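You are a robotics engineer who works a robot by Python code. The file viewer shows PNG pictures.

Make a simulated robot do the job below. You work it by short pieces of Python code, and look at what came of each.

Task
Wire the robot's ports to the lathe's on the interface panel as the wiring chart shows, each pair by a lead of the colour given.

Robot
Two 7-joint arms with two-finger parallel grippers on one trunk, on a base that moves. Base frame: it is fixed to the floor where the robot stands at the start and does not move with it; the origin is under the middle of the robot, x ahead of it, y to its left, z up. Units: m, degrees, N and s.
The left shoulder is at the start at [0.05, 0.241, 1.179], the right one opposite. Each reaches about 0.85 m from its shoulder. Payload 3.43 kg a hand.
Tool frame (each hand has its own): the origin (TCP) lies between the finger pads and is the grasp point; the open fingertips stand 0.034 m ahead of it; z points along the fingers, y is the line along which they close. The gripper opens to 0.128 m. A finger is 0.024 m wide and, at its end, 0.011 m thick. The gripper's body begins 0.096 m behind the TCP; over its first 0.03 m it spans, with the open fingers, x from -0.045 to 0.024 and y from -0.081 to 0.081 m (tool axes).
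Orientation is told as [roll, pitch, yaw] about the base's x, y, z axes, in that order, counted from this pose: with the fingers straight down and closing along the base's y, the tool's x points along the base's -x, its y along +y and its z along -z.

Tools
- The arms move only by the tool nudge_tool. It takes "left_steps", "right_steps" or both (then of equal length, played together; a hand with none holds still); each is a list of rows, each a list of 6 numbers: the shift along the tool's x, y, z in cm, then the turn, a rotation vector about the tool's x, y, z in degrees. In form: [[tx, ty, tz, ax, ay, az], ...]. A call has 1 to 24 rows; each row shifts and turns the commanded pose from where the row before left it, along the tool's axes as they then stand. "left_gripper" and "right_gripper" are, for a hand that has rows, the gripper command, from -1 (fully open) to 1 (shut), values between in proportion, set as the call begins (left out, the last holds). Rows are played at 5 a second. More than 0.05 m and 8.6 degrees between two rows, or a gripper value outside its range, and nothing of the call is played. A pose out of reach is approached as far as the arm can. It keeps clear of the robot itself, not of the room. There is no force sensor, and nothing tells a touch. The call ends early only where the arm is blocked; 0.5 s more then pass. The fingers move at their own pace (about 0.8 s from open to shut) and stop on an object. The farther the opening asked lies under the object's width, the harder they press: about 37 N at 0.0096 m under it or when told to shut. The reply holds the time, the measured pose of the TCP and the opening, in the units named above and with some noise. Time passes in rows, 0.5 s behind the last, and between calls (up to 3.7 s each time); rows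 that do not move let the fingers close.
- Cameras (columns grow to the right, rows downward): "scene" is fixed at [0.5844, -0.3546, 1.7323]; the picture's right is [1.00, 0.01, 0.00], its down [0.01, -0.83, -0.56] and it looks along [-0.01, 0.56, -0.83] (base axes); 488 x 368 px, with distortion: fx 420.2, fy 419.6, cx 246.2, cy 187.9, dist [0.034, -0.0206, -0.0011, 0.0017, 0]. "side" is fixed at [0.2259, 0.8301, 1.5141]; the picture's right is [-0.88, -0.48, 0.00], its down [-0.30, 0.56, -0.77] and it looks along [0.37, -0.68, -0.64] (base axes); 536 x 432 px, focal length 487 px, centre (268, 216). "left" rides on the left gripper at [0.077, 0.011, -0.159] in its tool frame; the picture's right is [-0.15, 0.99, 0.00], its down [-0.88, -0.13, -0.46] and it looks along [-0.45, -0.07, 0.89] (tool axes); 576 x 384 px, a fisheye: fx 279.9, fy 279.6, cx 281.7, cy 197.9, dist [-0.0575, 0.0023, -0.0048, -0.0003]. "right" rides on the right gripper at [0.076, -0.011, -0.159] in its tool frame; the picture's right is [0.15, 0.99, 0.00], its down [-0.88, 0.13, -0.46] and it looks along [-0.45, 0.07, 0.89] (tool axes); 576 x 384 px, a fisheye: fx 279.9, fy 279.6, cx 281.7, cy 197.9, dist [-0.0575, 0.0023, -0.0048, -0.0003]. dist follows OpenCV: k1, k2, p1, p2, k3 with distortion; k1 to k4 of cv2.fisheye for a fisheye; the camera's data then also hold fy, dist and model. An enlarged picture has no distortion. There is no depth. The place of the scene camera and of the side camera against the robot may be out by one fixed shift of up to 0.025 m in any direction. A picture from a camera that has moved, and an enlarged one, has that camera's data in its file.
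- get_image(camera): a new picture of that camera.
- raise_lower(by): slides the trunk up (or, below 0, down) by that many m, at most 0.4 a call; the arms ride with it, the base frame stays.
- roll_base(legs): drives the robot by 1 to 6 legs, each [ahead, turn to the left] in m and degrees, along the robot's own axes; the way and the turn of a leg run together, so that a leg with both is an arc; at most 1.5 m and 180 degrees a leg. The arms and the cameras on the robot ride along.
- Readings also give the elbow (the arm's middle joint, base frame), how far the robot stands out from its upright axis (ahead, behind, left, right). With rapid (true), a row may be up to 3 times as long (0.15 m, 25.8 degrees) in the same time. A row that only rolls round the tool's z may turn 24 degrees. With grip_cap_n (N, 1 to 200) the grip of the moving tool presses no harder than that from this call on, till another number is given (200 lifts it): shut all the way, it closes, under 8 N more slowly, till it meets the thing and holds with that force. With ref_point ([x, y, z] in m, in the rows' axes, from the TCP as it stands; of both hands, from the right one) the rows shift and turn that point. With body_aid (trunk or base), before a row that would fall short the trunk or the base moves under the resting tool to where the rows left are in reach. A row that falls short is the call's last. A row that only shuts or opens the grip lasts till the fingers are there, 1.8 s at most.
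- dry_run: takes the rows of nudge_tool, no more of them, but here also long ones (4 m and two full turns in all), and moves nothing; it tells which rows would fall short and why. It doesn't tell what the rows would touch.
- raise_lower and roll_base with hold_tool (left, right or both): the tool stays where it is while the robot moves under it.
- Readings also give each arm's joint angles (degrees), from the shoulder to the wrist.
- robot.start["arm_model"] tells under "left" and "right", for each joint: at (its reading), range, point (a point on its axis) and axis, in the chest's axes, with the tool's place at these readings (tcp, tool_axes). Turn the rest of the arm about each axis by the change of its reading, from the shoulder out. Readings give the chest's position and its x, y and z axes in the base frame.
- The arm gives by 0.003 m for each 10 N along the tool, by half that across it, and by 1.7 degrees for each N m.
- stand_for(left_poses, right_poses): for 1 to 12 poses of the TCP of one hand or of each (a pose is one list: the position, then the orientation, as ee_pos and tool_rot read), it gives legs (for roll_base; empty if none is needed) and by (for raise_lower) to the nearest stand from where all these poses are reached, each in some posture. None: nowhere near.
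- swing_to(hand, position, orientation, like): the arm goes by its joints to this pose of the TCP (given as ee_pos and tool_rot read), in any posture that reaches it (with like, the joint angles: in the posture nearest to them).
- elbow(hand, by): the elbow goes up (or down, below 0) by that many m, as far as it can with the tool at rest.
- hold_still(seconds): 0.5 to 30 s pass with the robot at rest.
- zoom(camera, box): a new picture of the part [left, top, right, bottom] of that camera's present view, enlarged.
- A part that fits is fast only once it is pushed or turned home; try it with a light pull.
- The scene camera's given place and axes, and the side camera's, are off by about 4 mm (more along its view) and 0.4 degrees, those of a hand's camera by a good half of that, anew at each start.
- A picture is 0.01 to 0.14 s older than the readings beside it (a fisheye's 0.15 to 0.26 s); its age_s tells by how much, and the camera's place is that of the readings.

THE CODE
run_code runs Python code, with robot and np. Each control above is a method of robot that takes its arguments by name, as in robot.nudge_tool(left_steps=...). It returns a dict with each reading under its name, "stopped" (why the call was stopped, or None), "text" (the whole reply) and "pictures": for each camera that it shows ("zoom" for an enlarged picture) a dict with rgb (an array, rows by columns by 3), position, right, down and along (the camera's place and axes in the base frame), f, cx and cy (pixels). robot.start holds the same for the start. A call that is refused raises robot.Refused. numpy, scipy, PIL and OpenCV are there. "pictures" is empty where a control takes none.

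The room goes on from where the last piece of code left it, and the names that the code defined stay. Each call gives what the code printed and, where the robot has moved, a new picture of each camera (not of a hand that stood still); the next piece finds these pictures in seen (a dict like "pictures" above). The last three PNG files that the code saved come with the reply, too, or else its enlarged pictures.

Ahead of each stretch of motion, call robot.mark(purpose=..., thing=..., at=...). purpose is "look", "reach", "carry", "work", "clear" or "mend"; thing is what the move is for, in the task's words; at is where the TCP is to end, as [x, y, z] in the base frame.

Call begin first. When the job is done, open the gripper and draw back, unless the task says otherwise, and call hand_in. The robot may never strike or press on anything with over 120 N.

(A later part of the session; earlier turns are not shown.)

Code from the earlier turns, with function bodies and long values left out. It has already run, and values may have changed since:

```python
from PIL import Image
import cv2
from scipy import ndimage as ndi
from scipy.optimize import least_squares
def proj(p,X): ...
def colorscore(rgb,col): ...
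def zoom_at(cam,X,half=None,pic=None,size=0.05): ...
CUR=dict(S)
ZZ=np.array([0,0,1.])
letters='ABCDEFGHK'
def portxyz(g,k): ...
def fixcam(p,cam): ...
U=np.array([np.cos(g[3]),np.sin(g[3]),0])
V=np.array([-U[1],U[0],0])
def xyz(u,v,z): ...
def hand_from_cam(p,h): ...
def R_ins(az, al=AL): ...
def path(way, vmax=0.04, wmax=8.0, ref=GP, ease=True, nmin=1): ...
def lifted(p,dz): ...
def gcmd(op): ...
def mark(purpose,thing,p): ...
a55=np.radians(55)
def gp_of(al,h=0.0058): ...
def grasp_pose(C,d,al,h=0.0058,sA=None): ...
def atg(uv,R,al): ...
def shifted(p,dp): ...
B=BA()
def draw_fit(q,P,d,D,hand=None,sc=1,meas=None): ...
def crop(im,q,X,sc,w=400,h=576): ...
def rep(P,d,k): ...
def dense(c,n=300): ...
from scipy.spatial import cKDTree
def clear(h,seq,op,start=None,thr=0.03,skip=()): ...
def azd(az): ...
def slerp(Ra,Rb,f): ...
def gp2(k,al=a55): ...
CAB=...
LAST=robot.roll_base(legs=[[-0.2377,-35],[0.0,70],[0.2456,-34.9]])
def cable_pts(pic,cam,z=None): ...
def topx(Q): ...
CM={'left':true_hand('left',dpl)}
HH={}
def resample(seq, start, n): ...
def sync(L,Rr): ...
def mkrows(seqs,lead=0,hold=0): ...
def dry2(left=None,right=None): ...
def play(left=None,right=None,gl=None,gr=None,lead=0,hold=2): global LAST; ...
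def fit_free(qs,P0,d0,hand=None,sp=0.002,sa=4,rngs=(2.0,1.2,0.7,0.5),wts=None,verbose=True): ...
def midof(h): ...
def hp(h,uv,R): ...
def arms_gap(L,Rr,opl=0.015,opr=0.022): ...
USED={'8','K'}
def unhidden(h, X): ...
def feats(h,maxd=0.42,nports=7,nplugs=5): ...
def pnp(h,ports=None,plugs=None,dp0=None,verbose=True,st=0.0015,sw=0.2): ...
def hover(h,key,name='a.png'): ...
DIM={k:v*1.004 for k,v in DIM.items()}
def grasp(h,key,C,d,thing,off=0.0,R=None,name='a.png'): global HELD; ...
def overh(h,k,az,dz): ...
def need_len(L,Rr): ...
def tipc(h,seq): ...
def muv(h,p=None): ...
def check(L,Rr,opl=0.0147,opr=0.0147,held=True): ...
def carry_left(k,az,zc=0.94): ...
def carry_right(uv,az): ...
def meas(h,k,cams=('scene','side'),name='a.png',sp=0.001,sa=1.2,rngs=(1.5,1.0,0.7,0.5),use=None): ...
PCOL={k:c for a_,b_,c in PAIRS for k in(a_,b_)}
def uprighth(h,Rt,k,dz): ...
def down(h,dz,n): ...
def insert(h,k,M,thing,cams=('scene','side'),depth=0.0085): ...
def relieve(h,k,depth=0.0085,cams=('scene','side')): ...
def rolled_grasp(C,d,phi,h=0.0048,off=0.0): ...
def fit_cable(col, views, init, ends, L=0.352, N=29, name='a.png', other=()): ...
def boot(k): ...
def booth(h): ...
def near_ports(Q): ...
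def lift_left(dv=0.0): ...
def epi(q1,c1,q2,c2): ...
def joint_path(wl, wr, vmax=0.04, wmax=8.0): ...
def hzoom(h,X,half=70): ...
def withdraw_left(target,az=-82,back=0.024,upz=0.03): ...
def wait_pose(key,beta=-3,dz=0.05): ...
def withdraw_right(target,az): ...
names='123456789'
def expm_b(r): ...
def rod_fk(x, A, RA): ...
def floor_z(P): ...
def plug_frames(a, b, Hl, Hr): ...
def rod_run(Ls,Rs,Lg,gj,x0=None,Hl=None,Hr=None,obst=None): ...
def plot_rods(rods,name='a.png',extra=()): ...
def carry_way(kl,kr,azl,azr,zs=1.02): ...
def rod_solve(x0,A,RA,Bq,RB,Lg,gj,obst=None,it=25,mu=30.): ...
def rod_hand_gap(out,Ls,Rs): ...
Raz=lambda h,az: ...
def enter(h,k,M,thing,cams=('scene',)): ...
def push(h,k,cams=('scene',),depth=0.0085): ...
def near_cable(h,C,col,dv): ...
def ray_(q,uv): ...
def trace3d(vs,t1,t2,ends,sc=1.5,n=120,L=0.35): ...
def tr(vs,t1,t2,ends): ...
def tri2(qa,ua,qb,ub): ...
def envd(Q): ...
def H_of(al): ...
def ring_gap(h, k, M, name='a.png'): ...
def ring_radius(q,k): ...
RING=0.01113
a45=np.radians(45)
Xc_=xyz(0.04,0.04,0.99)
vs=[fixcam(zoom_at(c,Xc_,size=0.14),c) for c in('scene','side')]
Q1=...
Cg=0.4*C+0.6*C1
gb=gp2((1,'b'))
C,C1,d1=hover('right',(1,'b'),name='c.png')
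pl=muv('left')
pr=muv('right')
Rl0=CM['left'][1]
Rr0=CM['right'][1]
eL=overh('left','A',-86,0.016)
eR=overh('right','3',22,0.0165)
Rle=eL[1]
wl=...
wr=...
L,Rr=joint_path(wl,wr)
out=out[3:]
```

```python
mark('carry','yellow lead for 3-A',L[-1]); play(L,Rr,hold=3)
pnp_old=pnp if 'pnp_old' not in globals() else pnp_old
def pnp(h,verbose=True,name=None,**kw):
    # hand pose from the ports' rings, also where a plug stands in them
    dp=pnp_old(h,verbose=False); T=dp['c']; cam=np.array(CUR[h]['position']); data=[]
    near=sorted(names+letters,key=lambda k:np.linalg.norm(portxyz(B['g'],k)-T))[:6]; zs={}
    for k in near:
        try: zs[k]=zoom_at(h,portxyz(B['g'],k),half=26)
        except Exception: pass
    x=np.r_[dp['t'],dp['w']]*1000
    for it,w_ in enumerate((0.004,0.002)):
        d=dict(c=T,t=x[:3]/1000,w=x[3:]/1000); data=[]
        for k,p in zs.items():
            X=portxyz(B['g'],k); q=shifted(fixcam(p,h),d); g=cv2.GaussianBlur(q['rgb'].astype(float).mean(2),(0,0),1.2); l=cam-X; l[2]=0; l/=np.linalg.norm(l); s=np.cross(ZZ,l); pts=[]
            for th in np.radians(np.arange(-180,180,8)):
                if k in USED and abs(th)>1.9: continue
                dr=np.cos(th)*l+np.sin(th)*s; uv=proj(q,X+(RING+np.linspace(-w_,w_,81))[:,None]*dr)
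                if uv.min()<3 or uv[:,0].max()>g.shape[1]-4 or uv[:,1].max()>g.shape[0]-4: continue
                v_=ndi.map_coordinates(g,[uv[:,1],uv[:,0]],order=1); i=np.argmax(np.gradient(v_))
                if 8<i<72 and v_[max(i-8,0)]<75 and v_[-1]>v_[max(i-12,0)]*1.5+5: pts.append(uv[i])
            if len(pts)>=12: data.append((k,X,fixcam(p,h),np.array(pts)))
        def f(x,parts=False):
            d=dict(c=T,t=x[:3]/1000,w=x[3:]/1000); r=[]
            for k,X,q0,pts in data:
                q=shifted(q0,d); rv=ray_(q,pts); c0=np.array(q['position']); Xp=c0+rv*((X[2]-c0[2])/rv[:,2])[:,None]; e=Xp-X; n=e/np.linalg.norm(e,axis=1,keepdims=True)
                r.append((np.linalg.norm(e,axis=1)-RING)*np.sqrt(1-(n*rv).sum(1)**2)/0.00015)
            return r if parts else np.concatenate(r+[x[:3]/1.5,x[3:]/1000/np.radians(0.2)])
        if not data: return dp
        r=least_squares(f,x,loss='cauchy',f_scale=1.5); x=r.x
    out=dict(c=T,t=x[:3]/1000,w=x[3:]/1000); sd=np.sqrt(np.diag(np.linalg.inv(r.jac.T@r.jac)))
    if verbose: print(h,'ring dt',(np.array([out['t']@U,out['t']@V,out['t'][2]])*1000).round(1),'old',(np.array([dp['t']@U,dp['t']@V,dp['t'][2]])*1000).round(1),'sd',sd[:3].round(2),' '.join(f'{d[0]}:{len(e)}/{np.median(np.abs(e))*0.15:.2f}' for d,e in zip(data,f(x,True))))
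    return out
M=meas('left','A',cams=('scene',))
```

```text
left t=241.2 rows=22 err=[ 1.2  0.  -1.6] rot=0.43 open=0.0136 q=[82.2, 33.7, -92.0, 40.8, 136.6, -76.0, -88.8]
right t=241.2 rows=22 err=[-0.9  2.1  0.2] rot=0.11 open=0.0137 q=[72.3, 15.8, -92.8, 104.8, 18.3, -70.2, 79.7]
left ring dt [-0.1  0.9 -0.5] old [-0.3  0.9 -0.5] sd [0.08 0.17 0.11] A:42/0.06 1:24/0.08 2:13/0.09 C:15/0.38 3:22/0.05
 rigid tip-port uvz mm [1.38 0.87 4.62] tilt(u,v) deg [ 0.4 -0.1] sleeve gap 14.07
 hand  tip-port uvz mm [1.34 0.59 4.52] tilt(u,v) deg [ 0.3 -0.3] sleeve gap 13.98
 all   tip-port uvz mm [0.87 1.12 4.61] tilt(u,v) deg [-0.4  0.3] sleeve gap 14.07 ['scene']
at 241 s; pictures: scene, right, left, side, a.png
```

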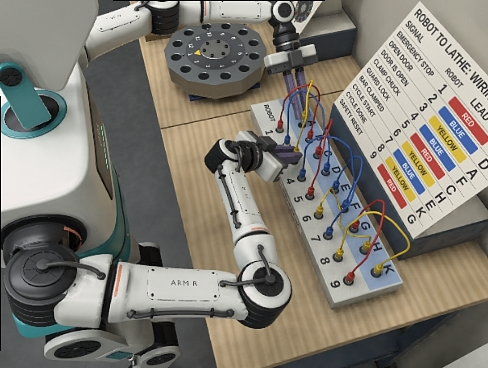

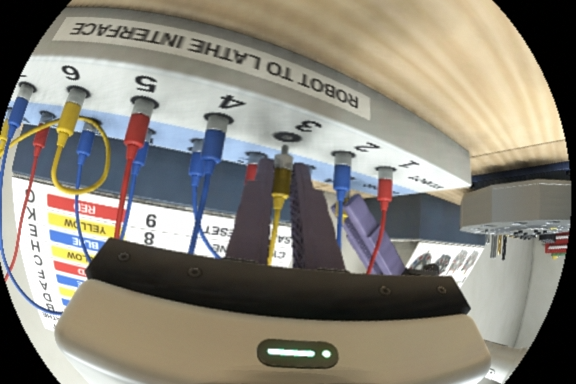

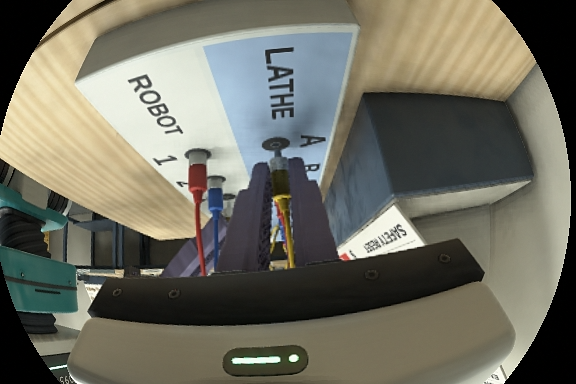

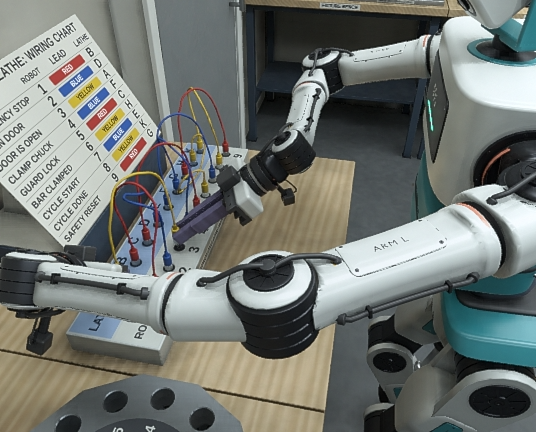

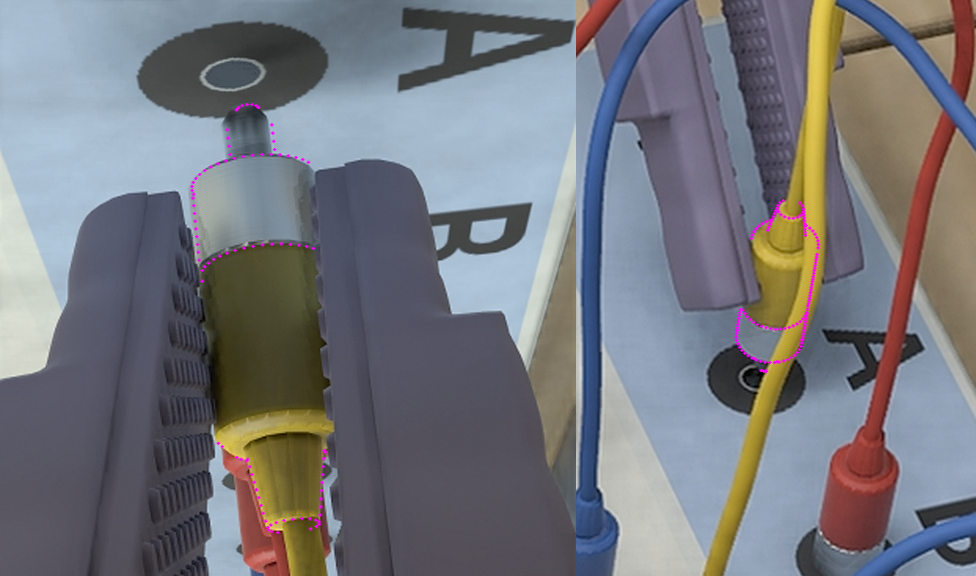

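```python
M=meas('left','A',cams=()); M=(M[0],M[1],M[2]-0.0006*U,M[3])
M,ok=insert('left','A',M,'yellow plug into port A',cams=()); print(ok)
if ok: ok=relieve('left','A',cams=())
if ok: M=meas('right','3',cams=('scene','side'),name='c.png')
```

```text
left ring dt [-0.1  0.9 -0.5] old [-0.3  0.9 -0.5] sd [0.07 0.16 0.1 ] A:41/0.05 1:27/0.07 2:17/0.05 C:15/0.39 3:20/0.04
 rigid tip-port uvz mm [1.42 0.86 4.59] tilt(u,v) deg [ 0.4 -0.1] sleeve gap 14.05
 hand  tip-port uvz mm [1.38 0.58 4.51] tilt(u,v) deg [ 0.3 -0.3] sleeve gap 13.96
left t=242.4 rows=5 err=[ 0.  -0.6  3.3] rot=0.53 open=0.0136 q=[83.2, 33.3, -96.2, 40.1, 140.2, -75.5, -90.9]
left ring dt [-0.2  0.7 -0.3] old [0. 0. 0.] sd [0.16 0.22 0.14] A:28/0.06 1:24/0.07 3:12/0.07
 rigid tip-port uvz mm [-0.04 -0.16 -2.82] tilt(u,v) deg [ 0.2 -0. ] sleeve gap 6.64
 hand  tip-port uvz mm [ 0.41 -0.19 -2.62] tilt(u,v) deg [ 0.4 -0.1] sleeve gap 6.83
left t=243.9 rows=7 err=[-1.4 -2.   9.8] rot=0.91 open=0.0136 q=[82.0, 32.5, -95.4, 38.1, 140.3, -76.0, -92.2]
left ring dt [ 0.6  2.1 -1.3] old [0. 0. 0.] sd [0.11 0.23 0.14] A:21/0.07 1:24/0.06 C:15/0.35
 rigid tip-port uvz mm [-0.09 -0.11 -9.07] tilt(u,v) deg [0.9 0.1] sleeve gap 0.38
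 hand  tip-port uvz mm [ 0.38 -0.22 -8.88] tilt(u,v) deg [ 1.2 -0.1] sleeve gap 0.58
True
left t=244.8 rows=4 err=[-0.4 -2.8  1.4] rot=0.59 open=0.0136 q=[82.6, 33.3, -95.6, 40.2, 139.3, -75.1, -90.7]
 rigid tip-port uvz mm [-0.52 -3.26 -6.64] tilt(u,v) deg [-0.1 -0.3] sleeve gap 2.81
 hand  tip-port uvz mm [-0.09 -3.33 -6.41] tilt(u,v) deg [ 0.1 -0.5] sleeve gap 3.04
PULLED OUT
at 245 s; pictures: scene, left, side, a.png, b.png
```

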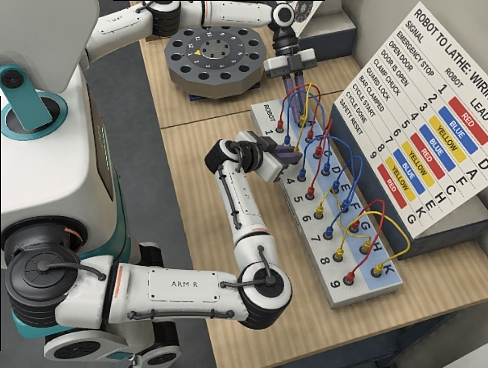

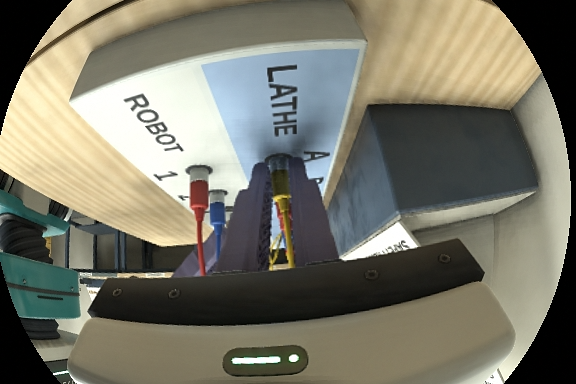

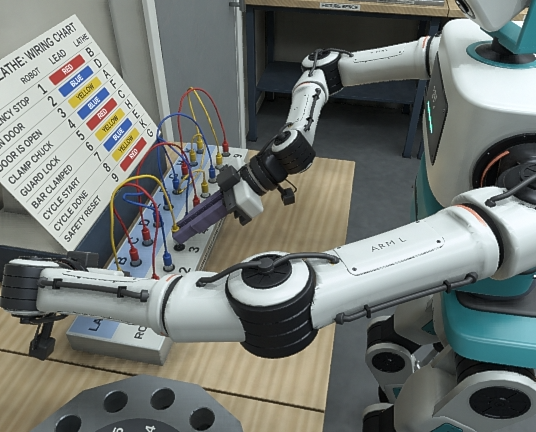

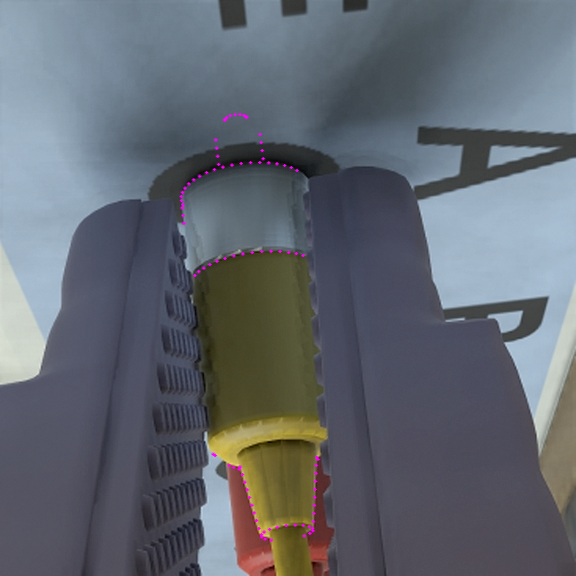

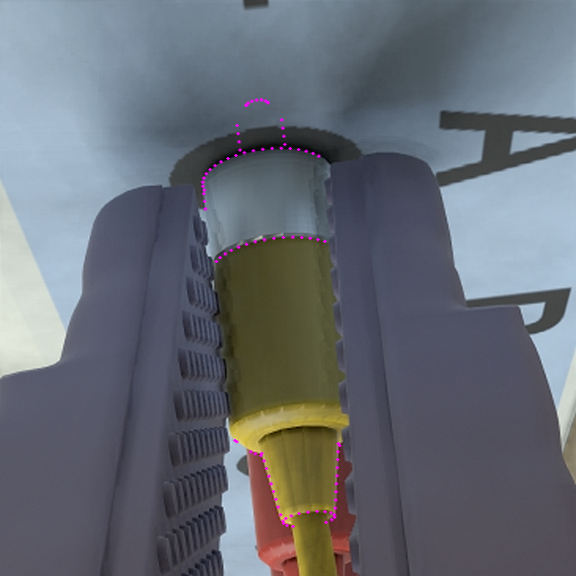

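```python
pnp_old0=pnp_old if 'pnp_old0' not in globals() else pnp_old0
def pnp_old(h,verbose=False):
    dp=pnp_old0(h,verbose=False)
    if len(dp['data'])<2 and h in SEED:   # coarse start: the held plug stands in its port
        T,R=hand_from_cam(CUR[h],h); k,dz=SEED[h]; dp=dict(c=T,t=portxyz(B['g'],k)+dz*ZZ-(T+R@HH[h]['P']),w=np.zeros(3),data=[])
    return dp
SEED={'left':('A',0.001)}
M=meas('left','A',cams=('scene',)); print(ring_gap('left','A',M,'b.png'))
CM['left']=(M[0]+0.001*ZZ,M[1]); SEED={}
M=meas('right','3',cams=('scene','side'),name='c.png')
```

```text
left ring dt [ 0.6  3.  -2.5] old [ 0.5  3.2 -1.8] sd [0.13 0.28 0.17] A:21/0.06 1:22/0.06 2:12/0.03
 rigid tip-port uvz mm [ 0.04 -0.19 -9.19] tilt(u,v) deg [-0.2 -0.1] sleeve gap 0.26
 hand  tip-port uvz mm [ 0.49 -0.24 -8.95] tilt(u,v) deg [ 0.1 -0.3] sleeve gap 0.50
 all   tip-port uvz mm [ 0.09 -0.23 -8.84] tilt(u,v) deg [-0.2 -0.4] sleeve gap 0.62 ['scene']
left ring dt [ 0.5  3.  -2.5] old [ 0.5  3.2 -1.8] sd [0.14 0.32 0.19] A:21/0.05 1:20/0.07 2:12/0.03
(array([0.72, 0.14, 0.04]), np.float64(0.1))
right ring dt [ 0.4  1.8 -2.8] old [ 1.2 -0.2 -1.9] sd [0.08 0.06 0.04] 3:45/0.05 4:28/0.06 2:25/0.04 C:16/0.06 D:14/0.08 5:28/0.06
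 rigid tip-port uvz mm [0.56 3.13 5.36] tilt(u,v) deg [ 0.  -0.1] sleeve gap 14.81
 hand  tip-port uvz mm [0.29 3.1  5.37] tilt(u,v) deg [-0.3 -0.1] sleeve gap 14.82
 all   tip-port uvz mm [0.47 2.73 5.49] tilt(u,v) deg [-0.4  0. ] sleeve gap 14.94 ['scene', 'side']
at 245 s; pictures: a.png, b.png, c.png
```

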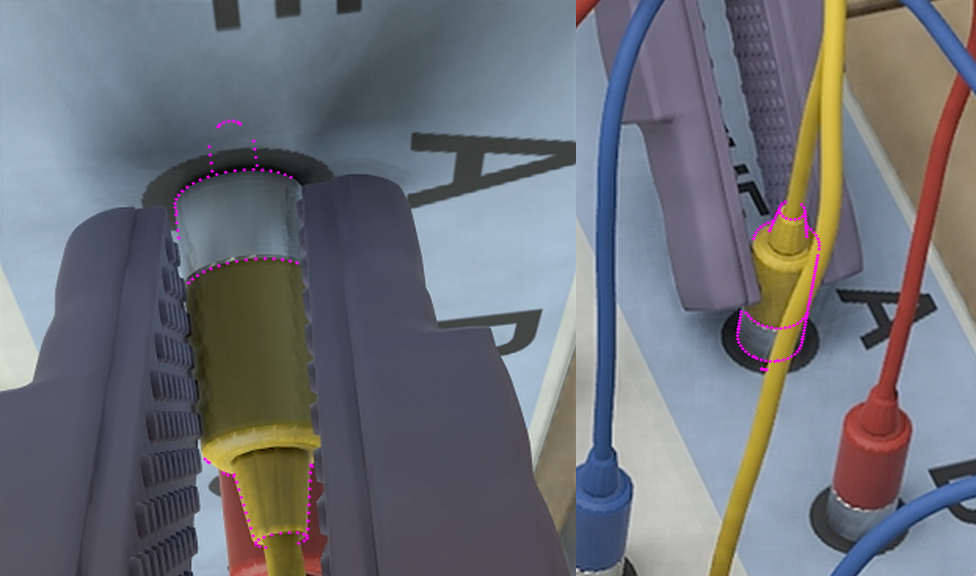

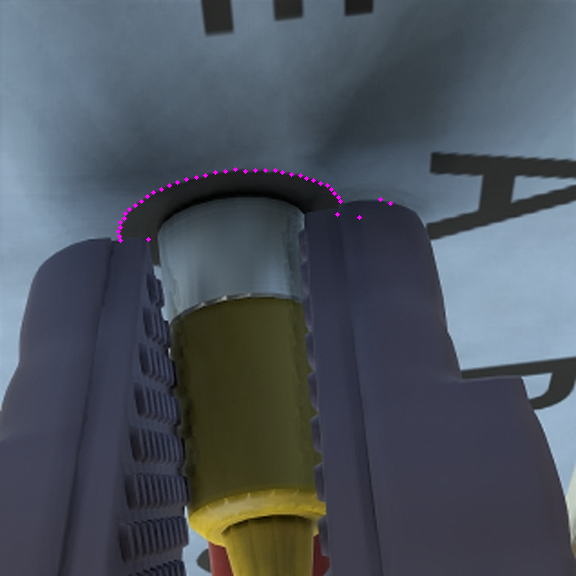

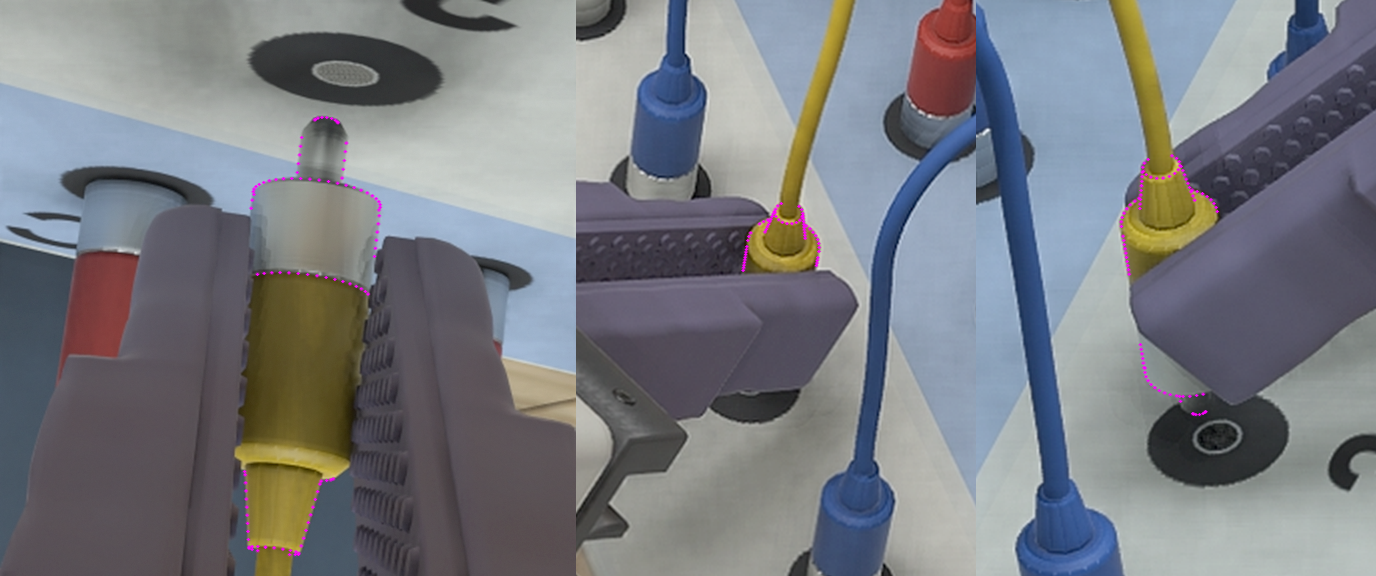

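```python
SEED={'right':('3',0.007)}
M,ok=enter('right','3',M,'yellow plug into port 3',cams=('scene','side')); print(ok)
if ok:
    SEED={'right':('3',0.0008)}
    M,ok=push('right','3',cams=('scene','side')); print(ok)
if ok: ok=relieve('right','3',cams=('scene','side'))
```

```text
right t=246.0 rows=5 err=[-0.2 -1.7  3.6] rot=0.74 open=0.0137 q=[71.5, 15.3, -93.3, 104.8, 16.7, -71.2, 80.1]
right ring dt [ 0.4  1.4 -0.3] old [-0.1  1.2 -0.3] sd [0.09 0.06 0.04] 3:28/0.04 4:27/0.04 2:23/0.04 D:12/0.04 5:27/0.06
 rigid tip-port uvz mm [-0.01  0.1  -2.36] tilt(u,v) deg [-0.4  0.5] sleeve gap 7.09
 hand  tip-port uvz mm [-0.12  0.28 -2.43] tilt(u,v) deg [-0.4  0.5] sleeve gap 7.03
 all   tip-port uvz mm [-0.22  0.29 -2.43] tilt(u,v) deg [-0.5  0.8] sleeve gap 7.02 ['scene', 'side']
True
right t=247.5 rows=7 err=[-0.2 -1.9  8.4] rot=1.14 open=0.0137 q=[70.8, 15.4, -94.5, 104.4, 14.7, -70.2, 81.5]
right ring dt [ 0.2  1.2 -0.1] old [0.1 1.2 0.4] sd [0.12 0.07 0.06] 3:28/0.06 4:27/0.04 2:17/0.04 5:27/0.07
 rigid tip-port uvz mm [-0.05  0.26 -9.09] tilt(u,v) deg [-0.2  1.1] sleeve gap 0.36
 hand  tip-port uvz mm [-0.36  0.87 -9.11] tilt(u,v) deg [-0.4  1.5] sleeve gap 0.34
 all   tip-port uvz mm [-0.1   0.44 -8.98] tilt(u,v) deg [-0.3  1.6] sleeve gap 0.47 ['scene', 'side']
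True
right t=248.4 rows=4 err=[ 0.6 -1.3 -1.3] rot=0.29 open=0.0137 q=[71.3, 15.4, -94.0, 104.3, 16.6, -70.3, 80.5]
right ring dt [-0.9  1.2  0.2] old [-0.9  1.2  0.6] sd [0.09 0.06 0.04] 3:28/0.06 4:27/0.05 2:18/0.05 D:13/0.08 5:28/0.04
 rigid tip-port uvz mm [ 0.03  0.09 -9.08] tilt(u,v) deg [0.2 0.1] sleeve gap 0.37
 hand  tip-port uvz mm [-0.26  0.6  -9.06] tilt(u,v) deg [0.1 0.5] sleeve gap 0.39
 all   tip-port uvz mm [-0.11  0.27 -8.95] tilt(u,v) deg [0.1 0.5] sleeve gap 0.50 ['scene', 'side']
holds
at 248 s; pictures: scene, right, side, a.png, b.png
```

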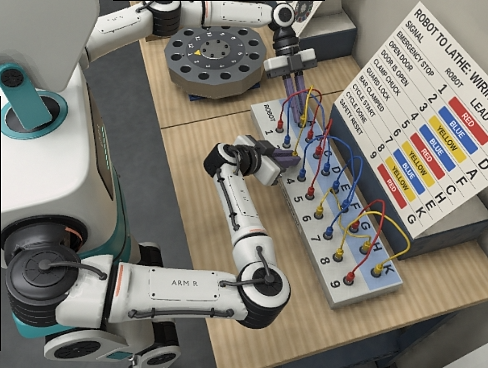

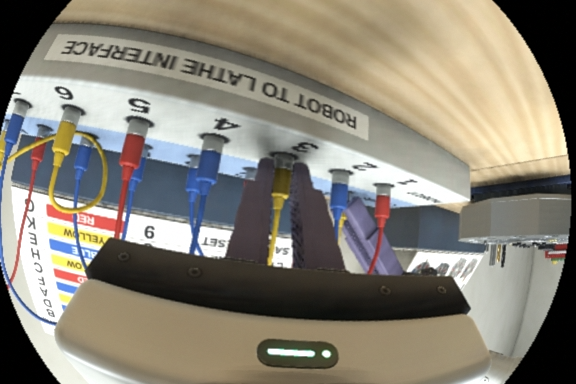

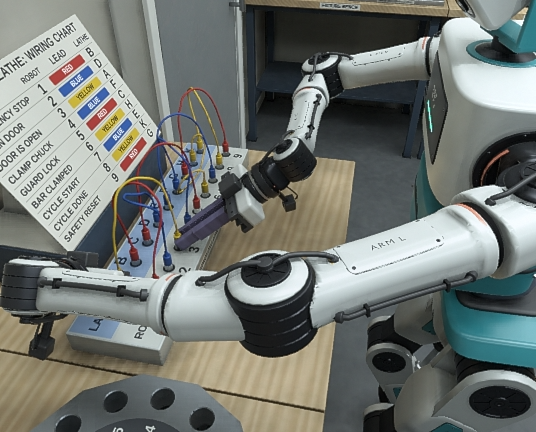

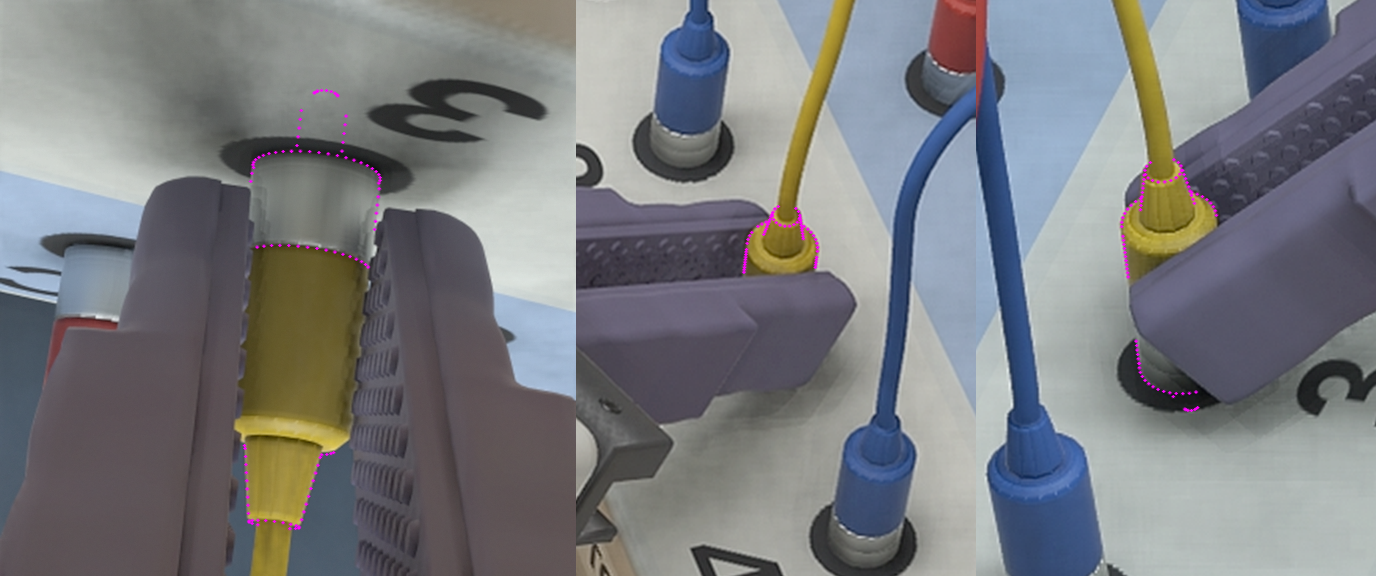

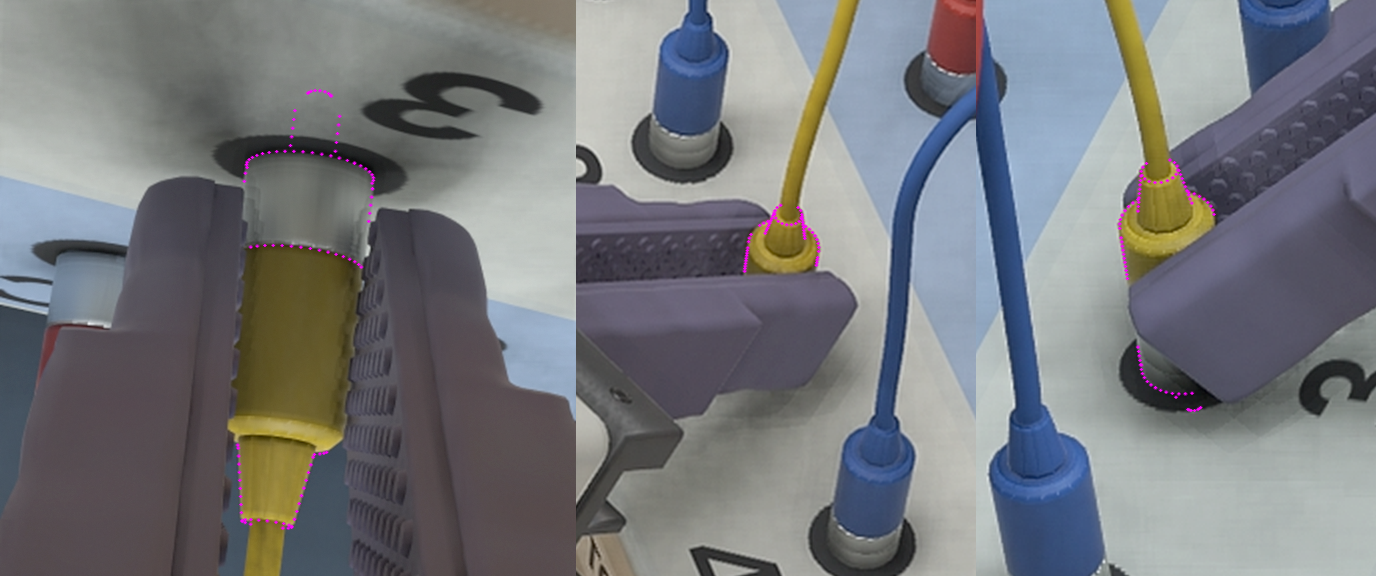

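```python
SEED={}
CAB['3A']=out[-1]-[0,0,0.015]
T,R=CM['left']; Rf=R_ins(-78,np.radians(18)); w1=(T+0.028*azd(-86)+0.03*ZZ,R)
L1=path([CM['left'],w1,(w1[0]+0.02*azd(-86)+0.028*ZZ,R)],vmax=0.022,ease=False)
L2=path([L1[-1],atg((-0.085,-0.02,1.0),slerp(R,Rf,.35),a45),atg((-0.09,-0.19,1.0),Rf,a45)],ref=gp_of(a45))
T,R=CM['right']; Rg=R_ins(38,np.radians(38)); w1=(T+0.028*azd(22)+0.016*ZZ,R)
R1=path([CM['right'],w1,(w1[0]+0.03*azd(22)+0.016*ZZ,R)],vmax=0.022,ease=False)
R2=path([R1[-1],atg((0.22,-0.16,0.985),Rg,a55)],ref=gp_of(a55))
check(L1,R1,0.026,0.026,held=False)
print(dry2(L1+L2,R1+[R1[-1]]*(len(L1)-len(R1))+R2)); print(clear('left',L2,0.128,L1[-1],thr=0.04)); print(clear('right',R2,0.128,R1[-1],thr=0.04)); print(arms_gap(L2,R2,0.128,0.128))
```

```text
rows 4 4 every row is in reach
 L fing-panel 10mm@0, fing-plugs 5mm@0, fing-3A 14mm@0 (of 4) 
 R fing-panel 9mm@0, fing-plugs 5mm@0, fing-4F 22mm@0, fing-3A 14mm@0 (of 4) 
 gap [117, 139, 160, 181]
every row is in reach
fing-chart 38mm@0 (of 8)
fing-plugs 28mm@0, fing-4F 34mm@0, fing-5C 31mm@0 (of 5)
[143, 178, 210, 237, 242, 238, 236, 236]
at 248 s; pictures: scene, side
```

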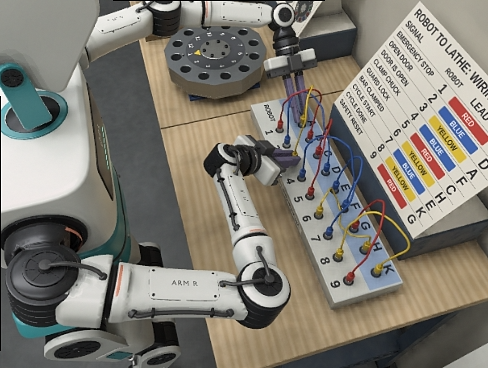

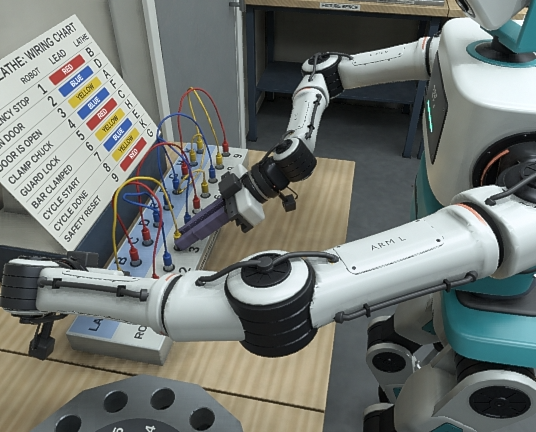

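```python
mark('clear','yellow lead 3-A',L2[-1])
play(L1,R1,gl=gcmd(0.026),gr=gcmd(0.026),lead=1,hold=0)
play(L2,R2,gl=-1.0,gr=-1.0,hold=2)
ims=[]
for uc in(0.06,0.225,0.39):
    Xc_=xyz(uc,0.035,0.95); vs=[fixcam(zoom_at(c,Xc_,size=0.14),c) for c in('scene','side')]
    ims.append(np.hstack([cv2.resize(q['rgb'],(int(q['rgb'].shape[1]*720/q['rgb'].shape[0]),720)) for q in vs]))
for im,nm in zip(ims,'abc'): Image.fromarray(im).save(nm+'.png')
```

```text
left t=250.3 rows=5 err=[-1.6 -2.4  2.4] rot=0.64 open=0.0254 q=[87.6, 37.0, -93.5, 37.9, 137.7, -83.5, -90.0]
right t=250.3 rows=5 err=[ 0.5 -3.3  2. ] rot=0.56 open=0.0256 q=[72.5, 19.8, -93.1, 119.5, 17.1, -80.6, 83.3]
left t=252.4 rows=10 err=[ 0.1 -1.3  1.6] rot=0.63 open=0.1279 q=[103.4, 81.6, -92.8, 122.0, 107.9, -83.3, -36.7]
right t=252.4 rows=10 err=[ 0.8 -1.7  0.7] rot=0.42 open=0.128 q=[82.0, 42.4, -83.6, 141.5, 53.6, -76.5, 63.4]
at 252 s; pictures: scene, right, left, side, a.png, b.png, c.png
```

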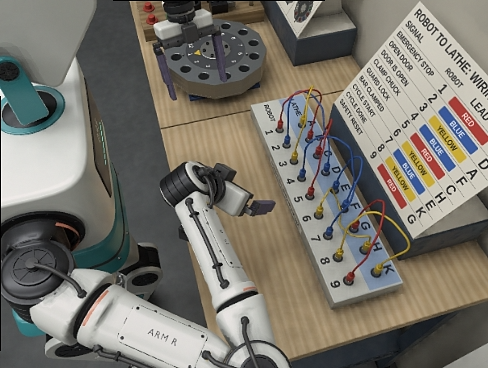

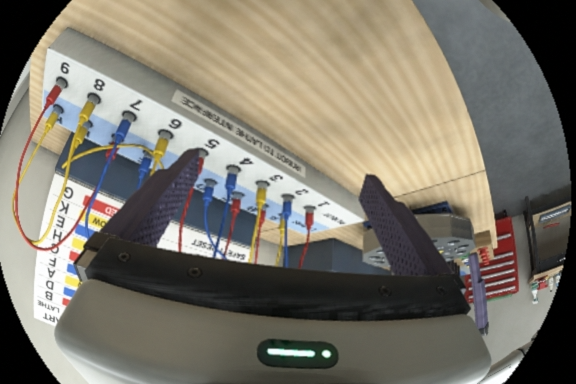

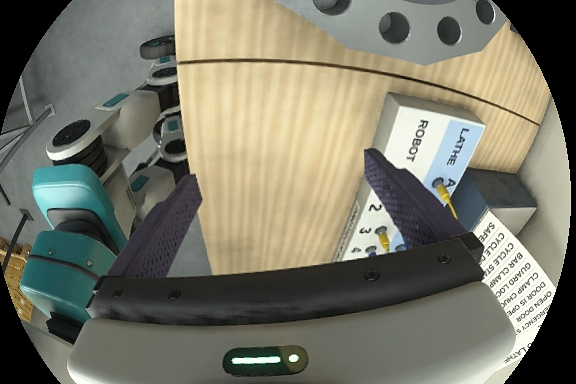

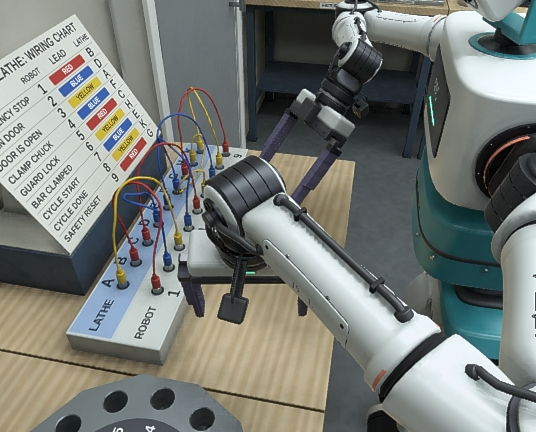

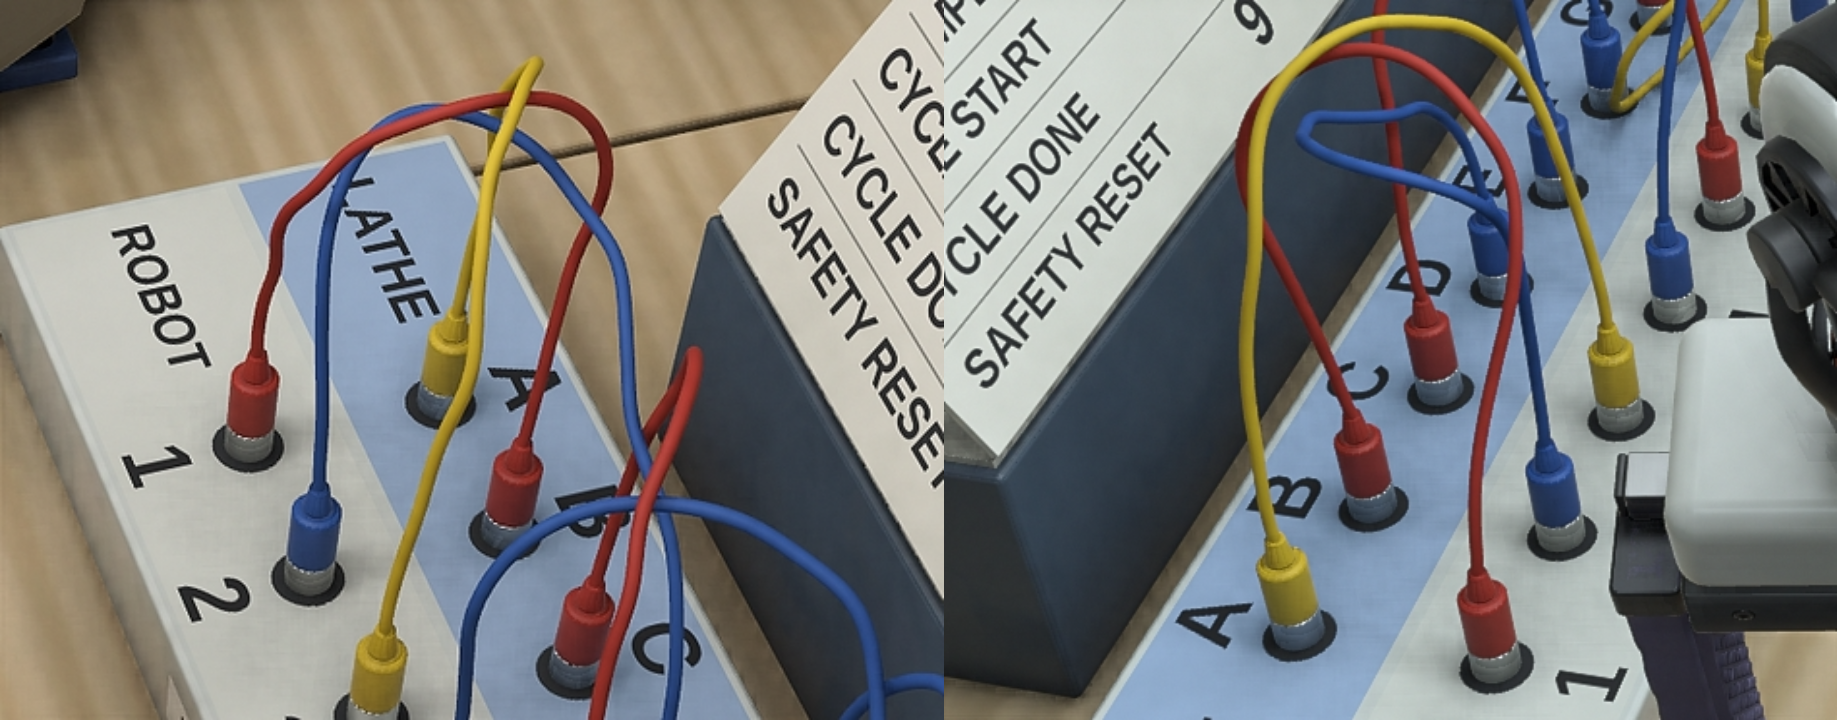

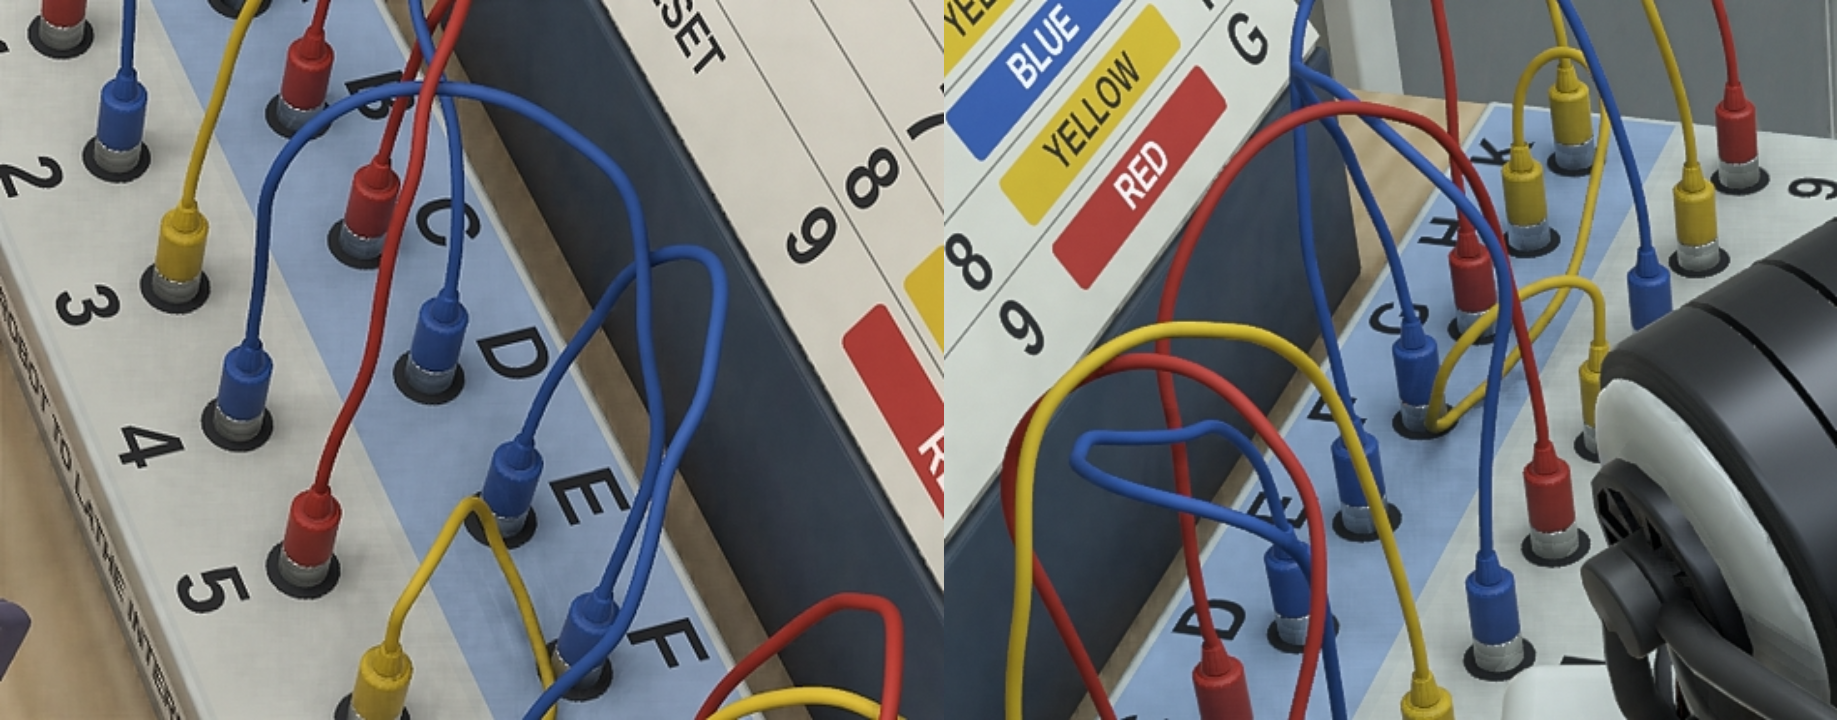

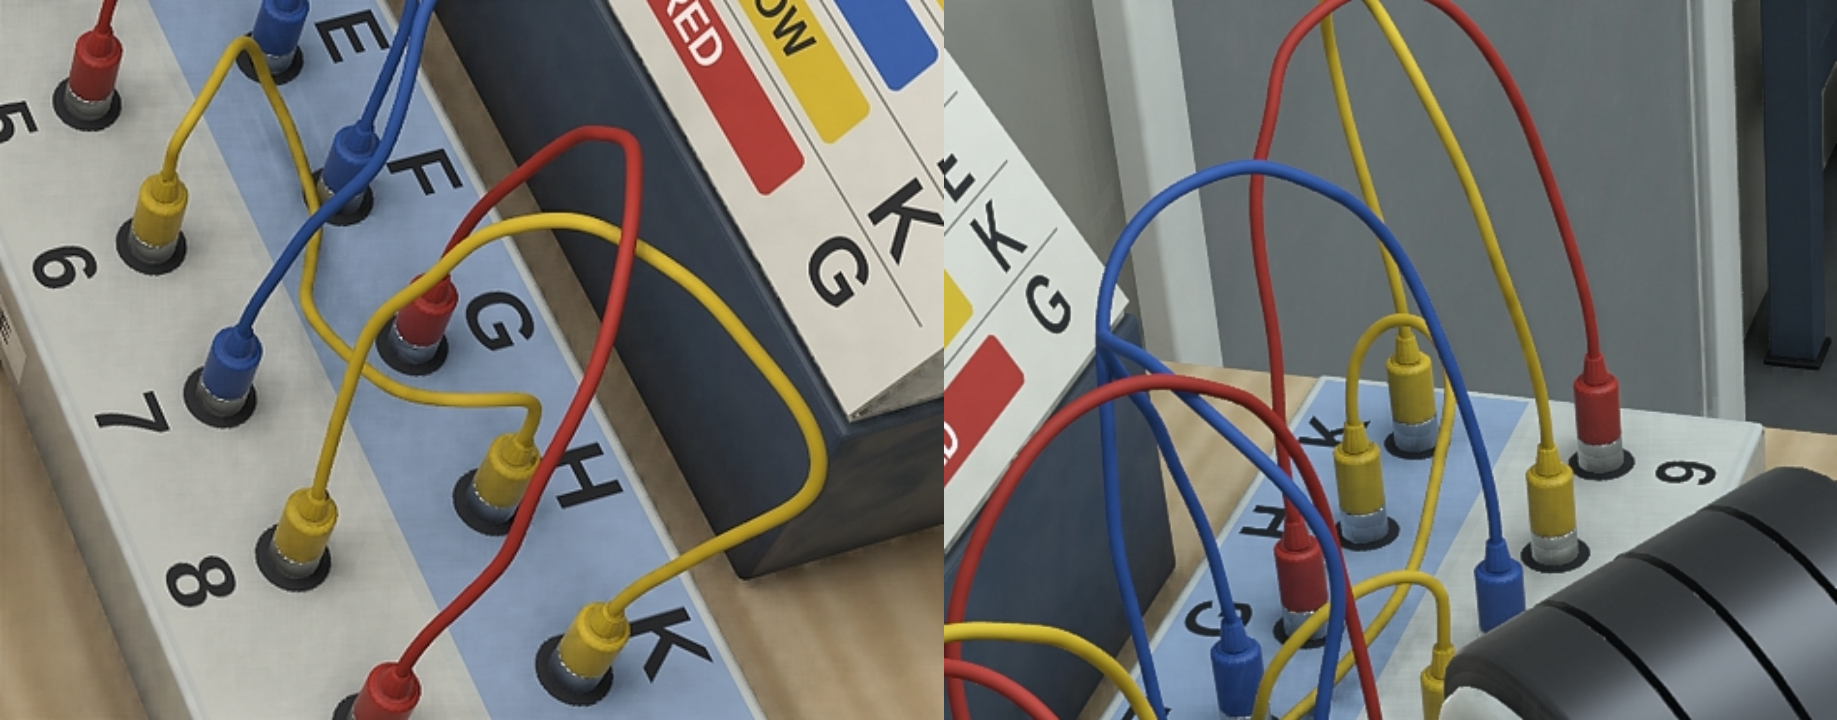

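```python
far=(np.array([0,0,3.0]),np.eye(3),0.02); tiles=[]
for k in names+letters:
    X=portxyz(B['g'],k); Xc=X+0.018*ZZ; qs=[fixcam(zoom_at(c,Xc,size=0.03),c) for c in('scene','side')]; use=[]
    for q in qs:
        uv=proj(q,X+np.array([0.016,0.022,0.028])[:,None]*ZZ)
        if ndi.map_coordinates(colorscore(q['rgb'],PCOL[k]),[uv[:,1],uv[:,0]],order=1,mode='nearest').min()>0.5: use.append(q)
    if not use: use=qs[:1]
    P1,d1=fit_free(use,X+0.0005*ZZ,-ZZ,far,0.001,1.2,(1.5,1.0,0.7,0.5),verbose=False); print(k,PCOL[k],len(use),rep(P1,d1,k))
    tiles.append(cv2.resize(crop(draw_fit(use[-1],P1,d1,DIM,far,2),use[-1],Xc,2),(210,302)))
Image.fromarray(np.vstack([np.hstack(tiles[:9]),np.hstack(tiles[9:])])).save('a.png')
p=robot.zoom(camera='side',box=[0,10,175,260])['pictures']['zoom']; Image.fromarray(p['rgb']).resize((p['rgb'].shape[1]*2,p['rgb'].shape[0]*2),Image.LANCZOS).save('b.png')
```

```text
1 R 2 tip-port uvz mm [-0.05  0.15 -8.88] tilt(u,v) deg [-0.1  0.1] sleeve gap 0.58
2 B 2 tip-port uvz mm [-0.05  0.11 -8.82] tilt(u,v) deg [0.1 0. ] sleeve gap 0.63
3 Y 2 tip-port uvz mm [-0.05  0.19 -8.88] tilt(u,v) deg [-0.2  0.3] sleeve gap 0.57
4 B 2 tip-port uvz mm [-0.13  0.16 -8.94] tilt(u,v) deg [-0.4  0.4] sleeve gap 0.51
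5 R 2 tip-port uvz mm [-0.21  0.21 -8.83] tilt(u,v) deg [-0.2  0.3] sleeve gap 0.62
6 Y 1 tip-port uvz mm [-0.32  0.51 -9.05] tilt(u,v) deg [-0.1  1.4] sleeve gap 0.40
7 B 2 tip-port uvz mm [-0.35  0.3  -9.11] tilt(u,v) deg [-0.5  0.2] sleeve gap 0.34
8 Y 2 tip-port uvz mm [-0.11  0.23 -8.83] tilt(u,v) deg [0.3 0.6] sleeve gap 0.63
9 R 2 tip-port uvz mm [-0.14  0.31 -8.84] tilt(u,v) deg [-0.   0.1] sleeve gap 0.61
A Y 2 tip-port uvz mm [ 0.62  0.59 -9.34] tilt(u,v) deg [-0.2  0.5] sleeve gap 0.11
B R 2 tip-port uvz mm [-0.21 -0.02 -8.77] tilt(u,v) deg [-0.6  0. ] sleeve gap 0.68
C R 2 tip-port uvz mm [-0.2  -0.13 -8.7 ] tilt(u,v) deg [-1.  -0.4] sleeve gap 0.76
D B 2 tip-port uvz mm [-0.15  0.1  -8.74] tilt(u,v) deg [0.5 0.4] sleeve gap 0.72
E B 1 tip-port uvz mm [-0.2   0.34 -8.9 ] tilt(u,v) deg [-0.1  0.3] sleeve gap 0.56
F B 2 tip-port uvz mm [-0.17  0.17 -8.81] tilt(u,v) deg [-0.5  0.1] sleeve gap 0.65
G R 2 tip-port uvz mm [-0.22  0.17 -8.57] tilt(u,v) deg [0.4 0.6] sleeve gap 0.88
H Y 2 tip-port uvz mm [-0.1   0.42 -8.92] tilt(u,v) deg [-0.2  0.8] sleeve gap 0.53
K Y 2 tip-port uvz mm [-0.19  0.3  -8.75] tilt(u,v) deg [-0.2 -0.1] sleeve gap 0.70
at 252 s; pictures: a.png, b.png
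```

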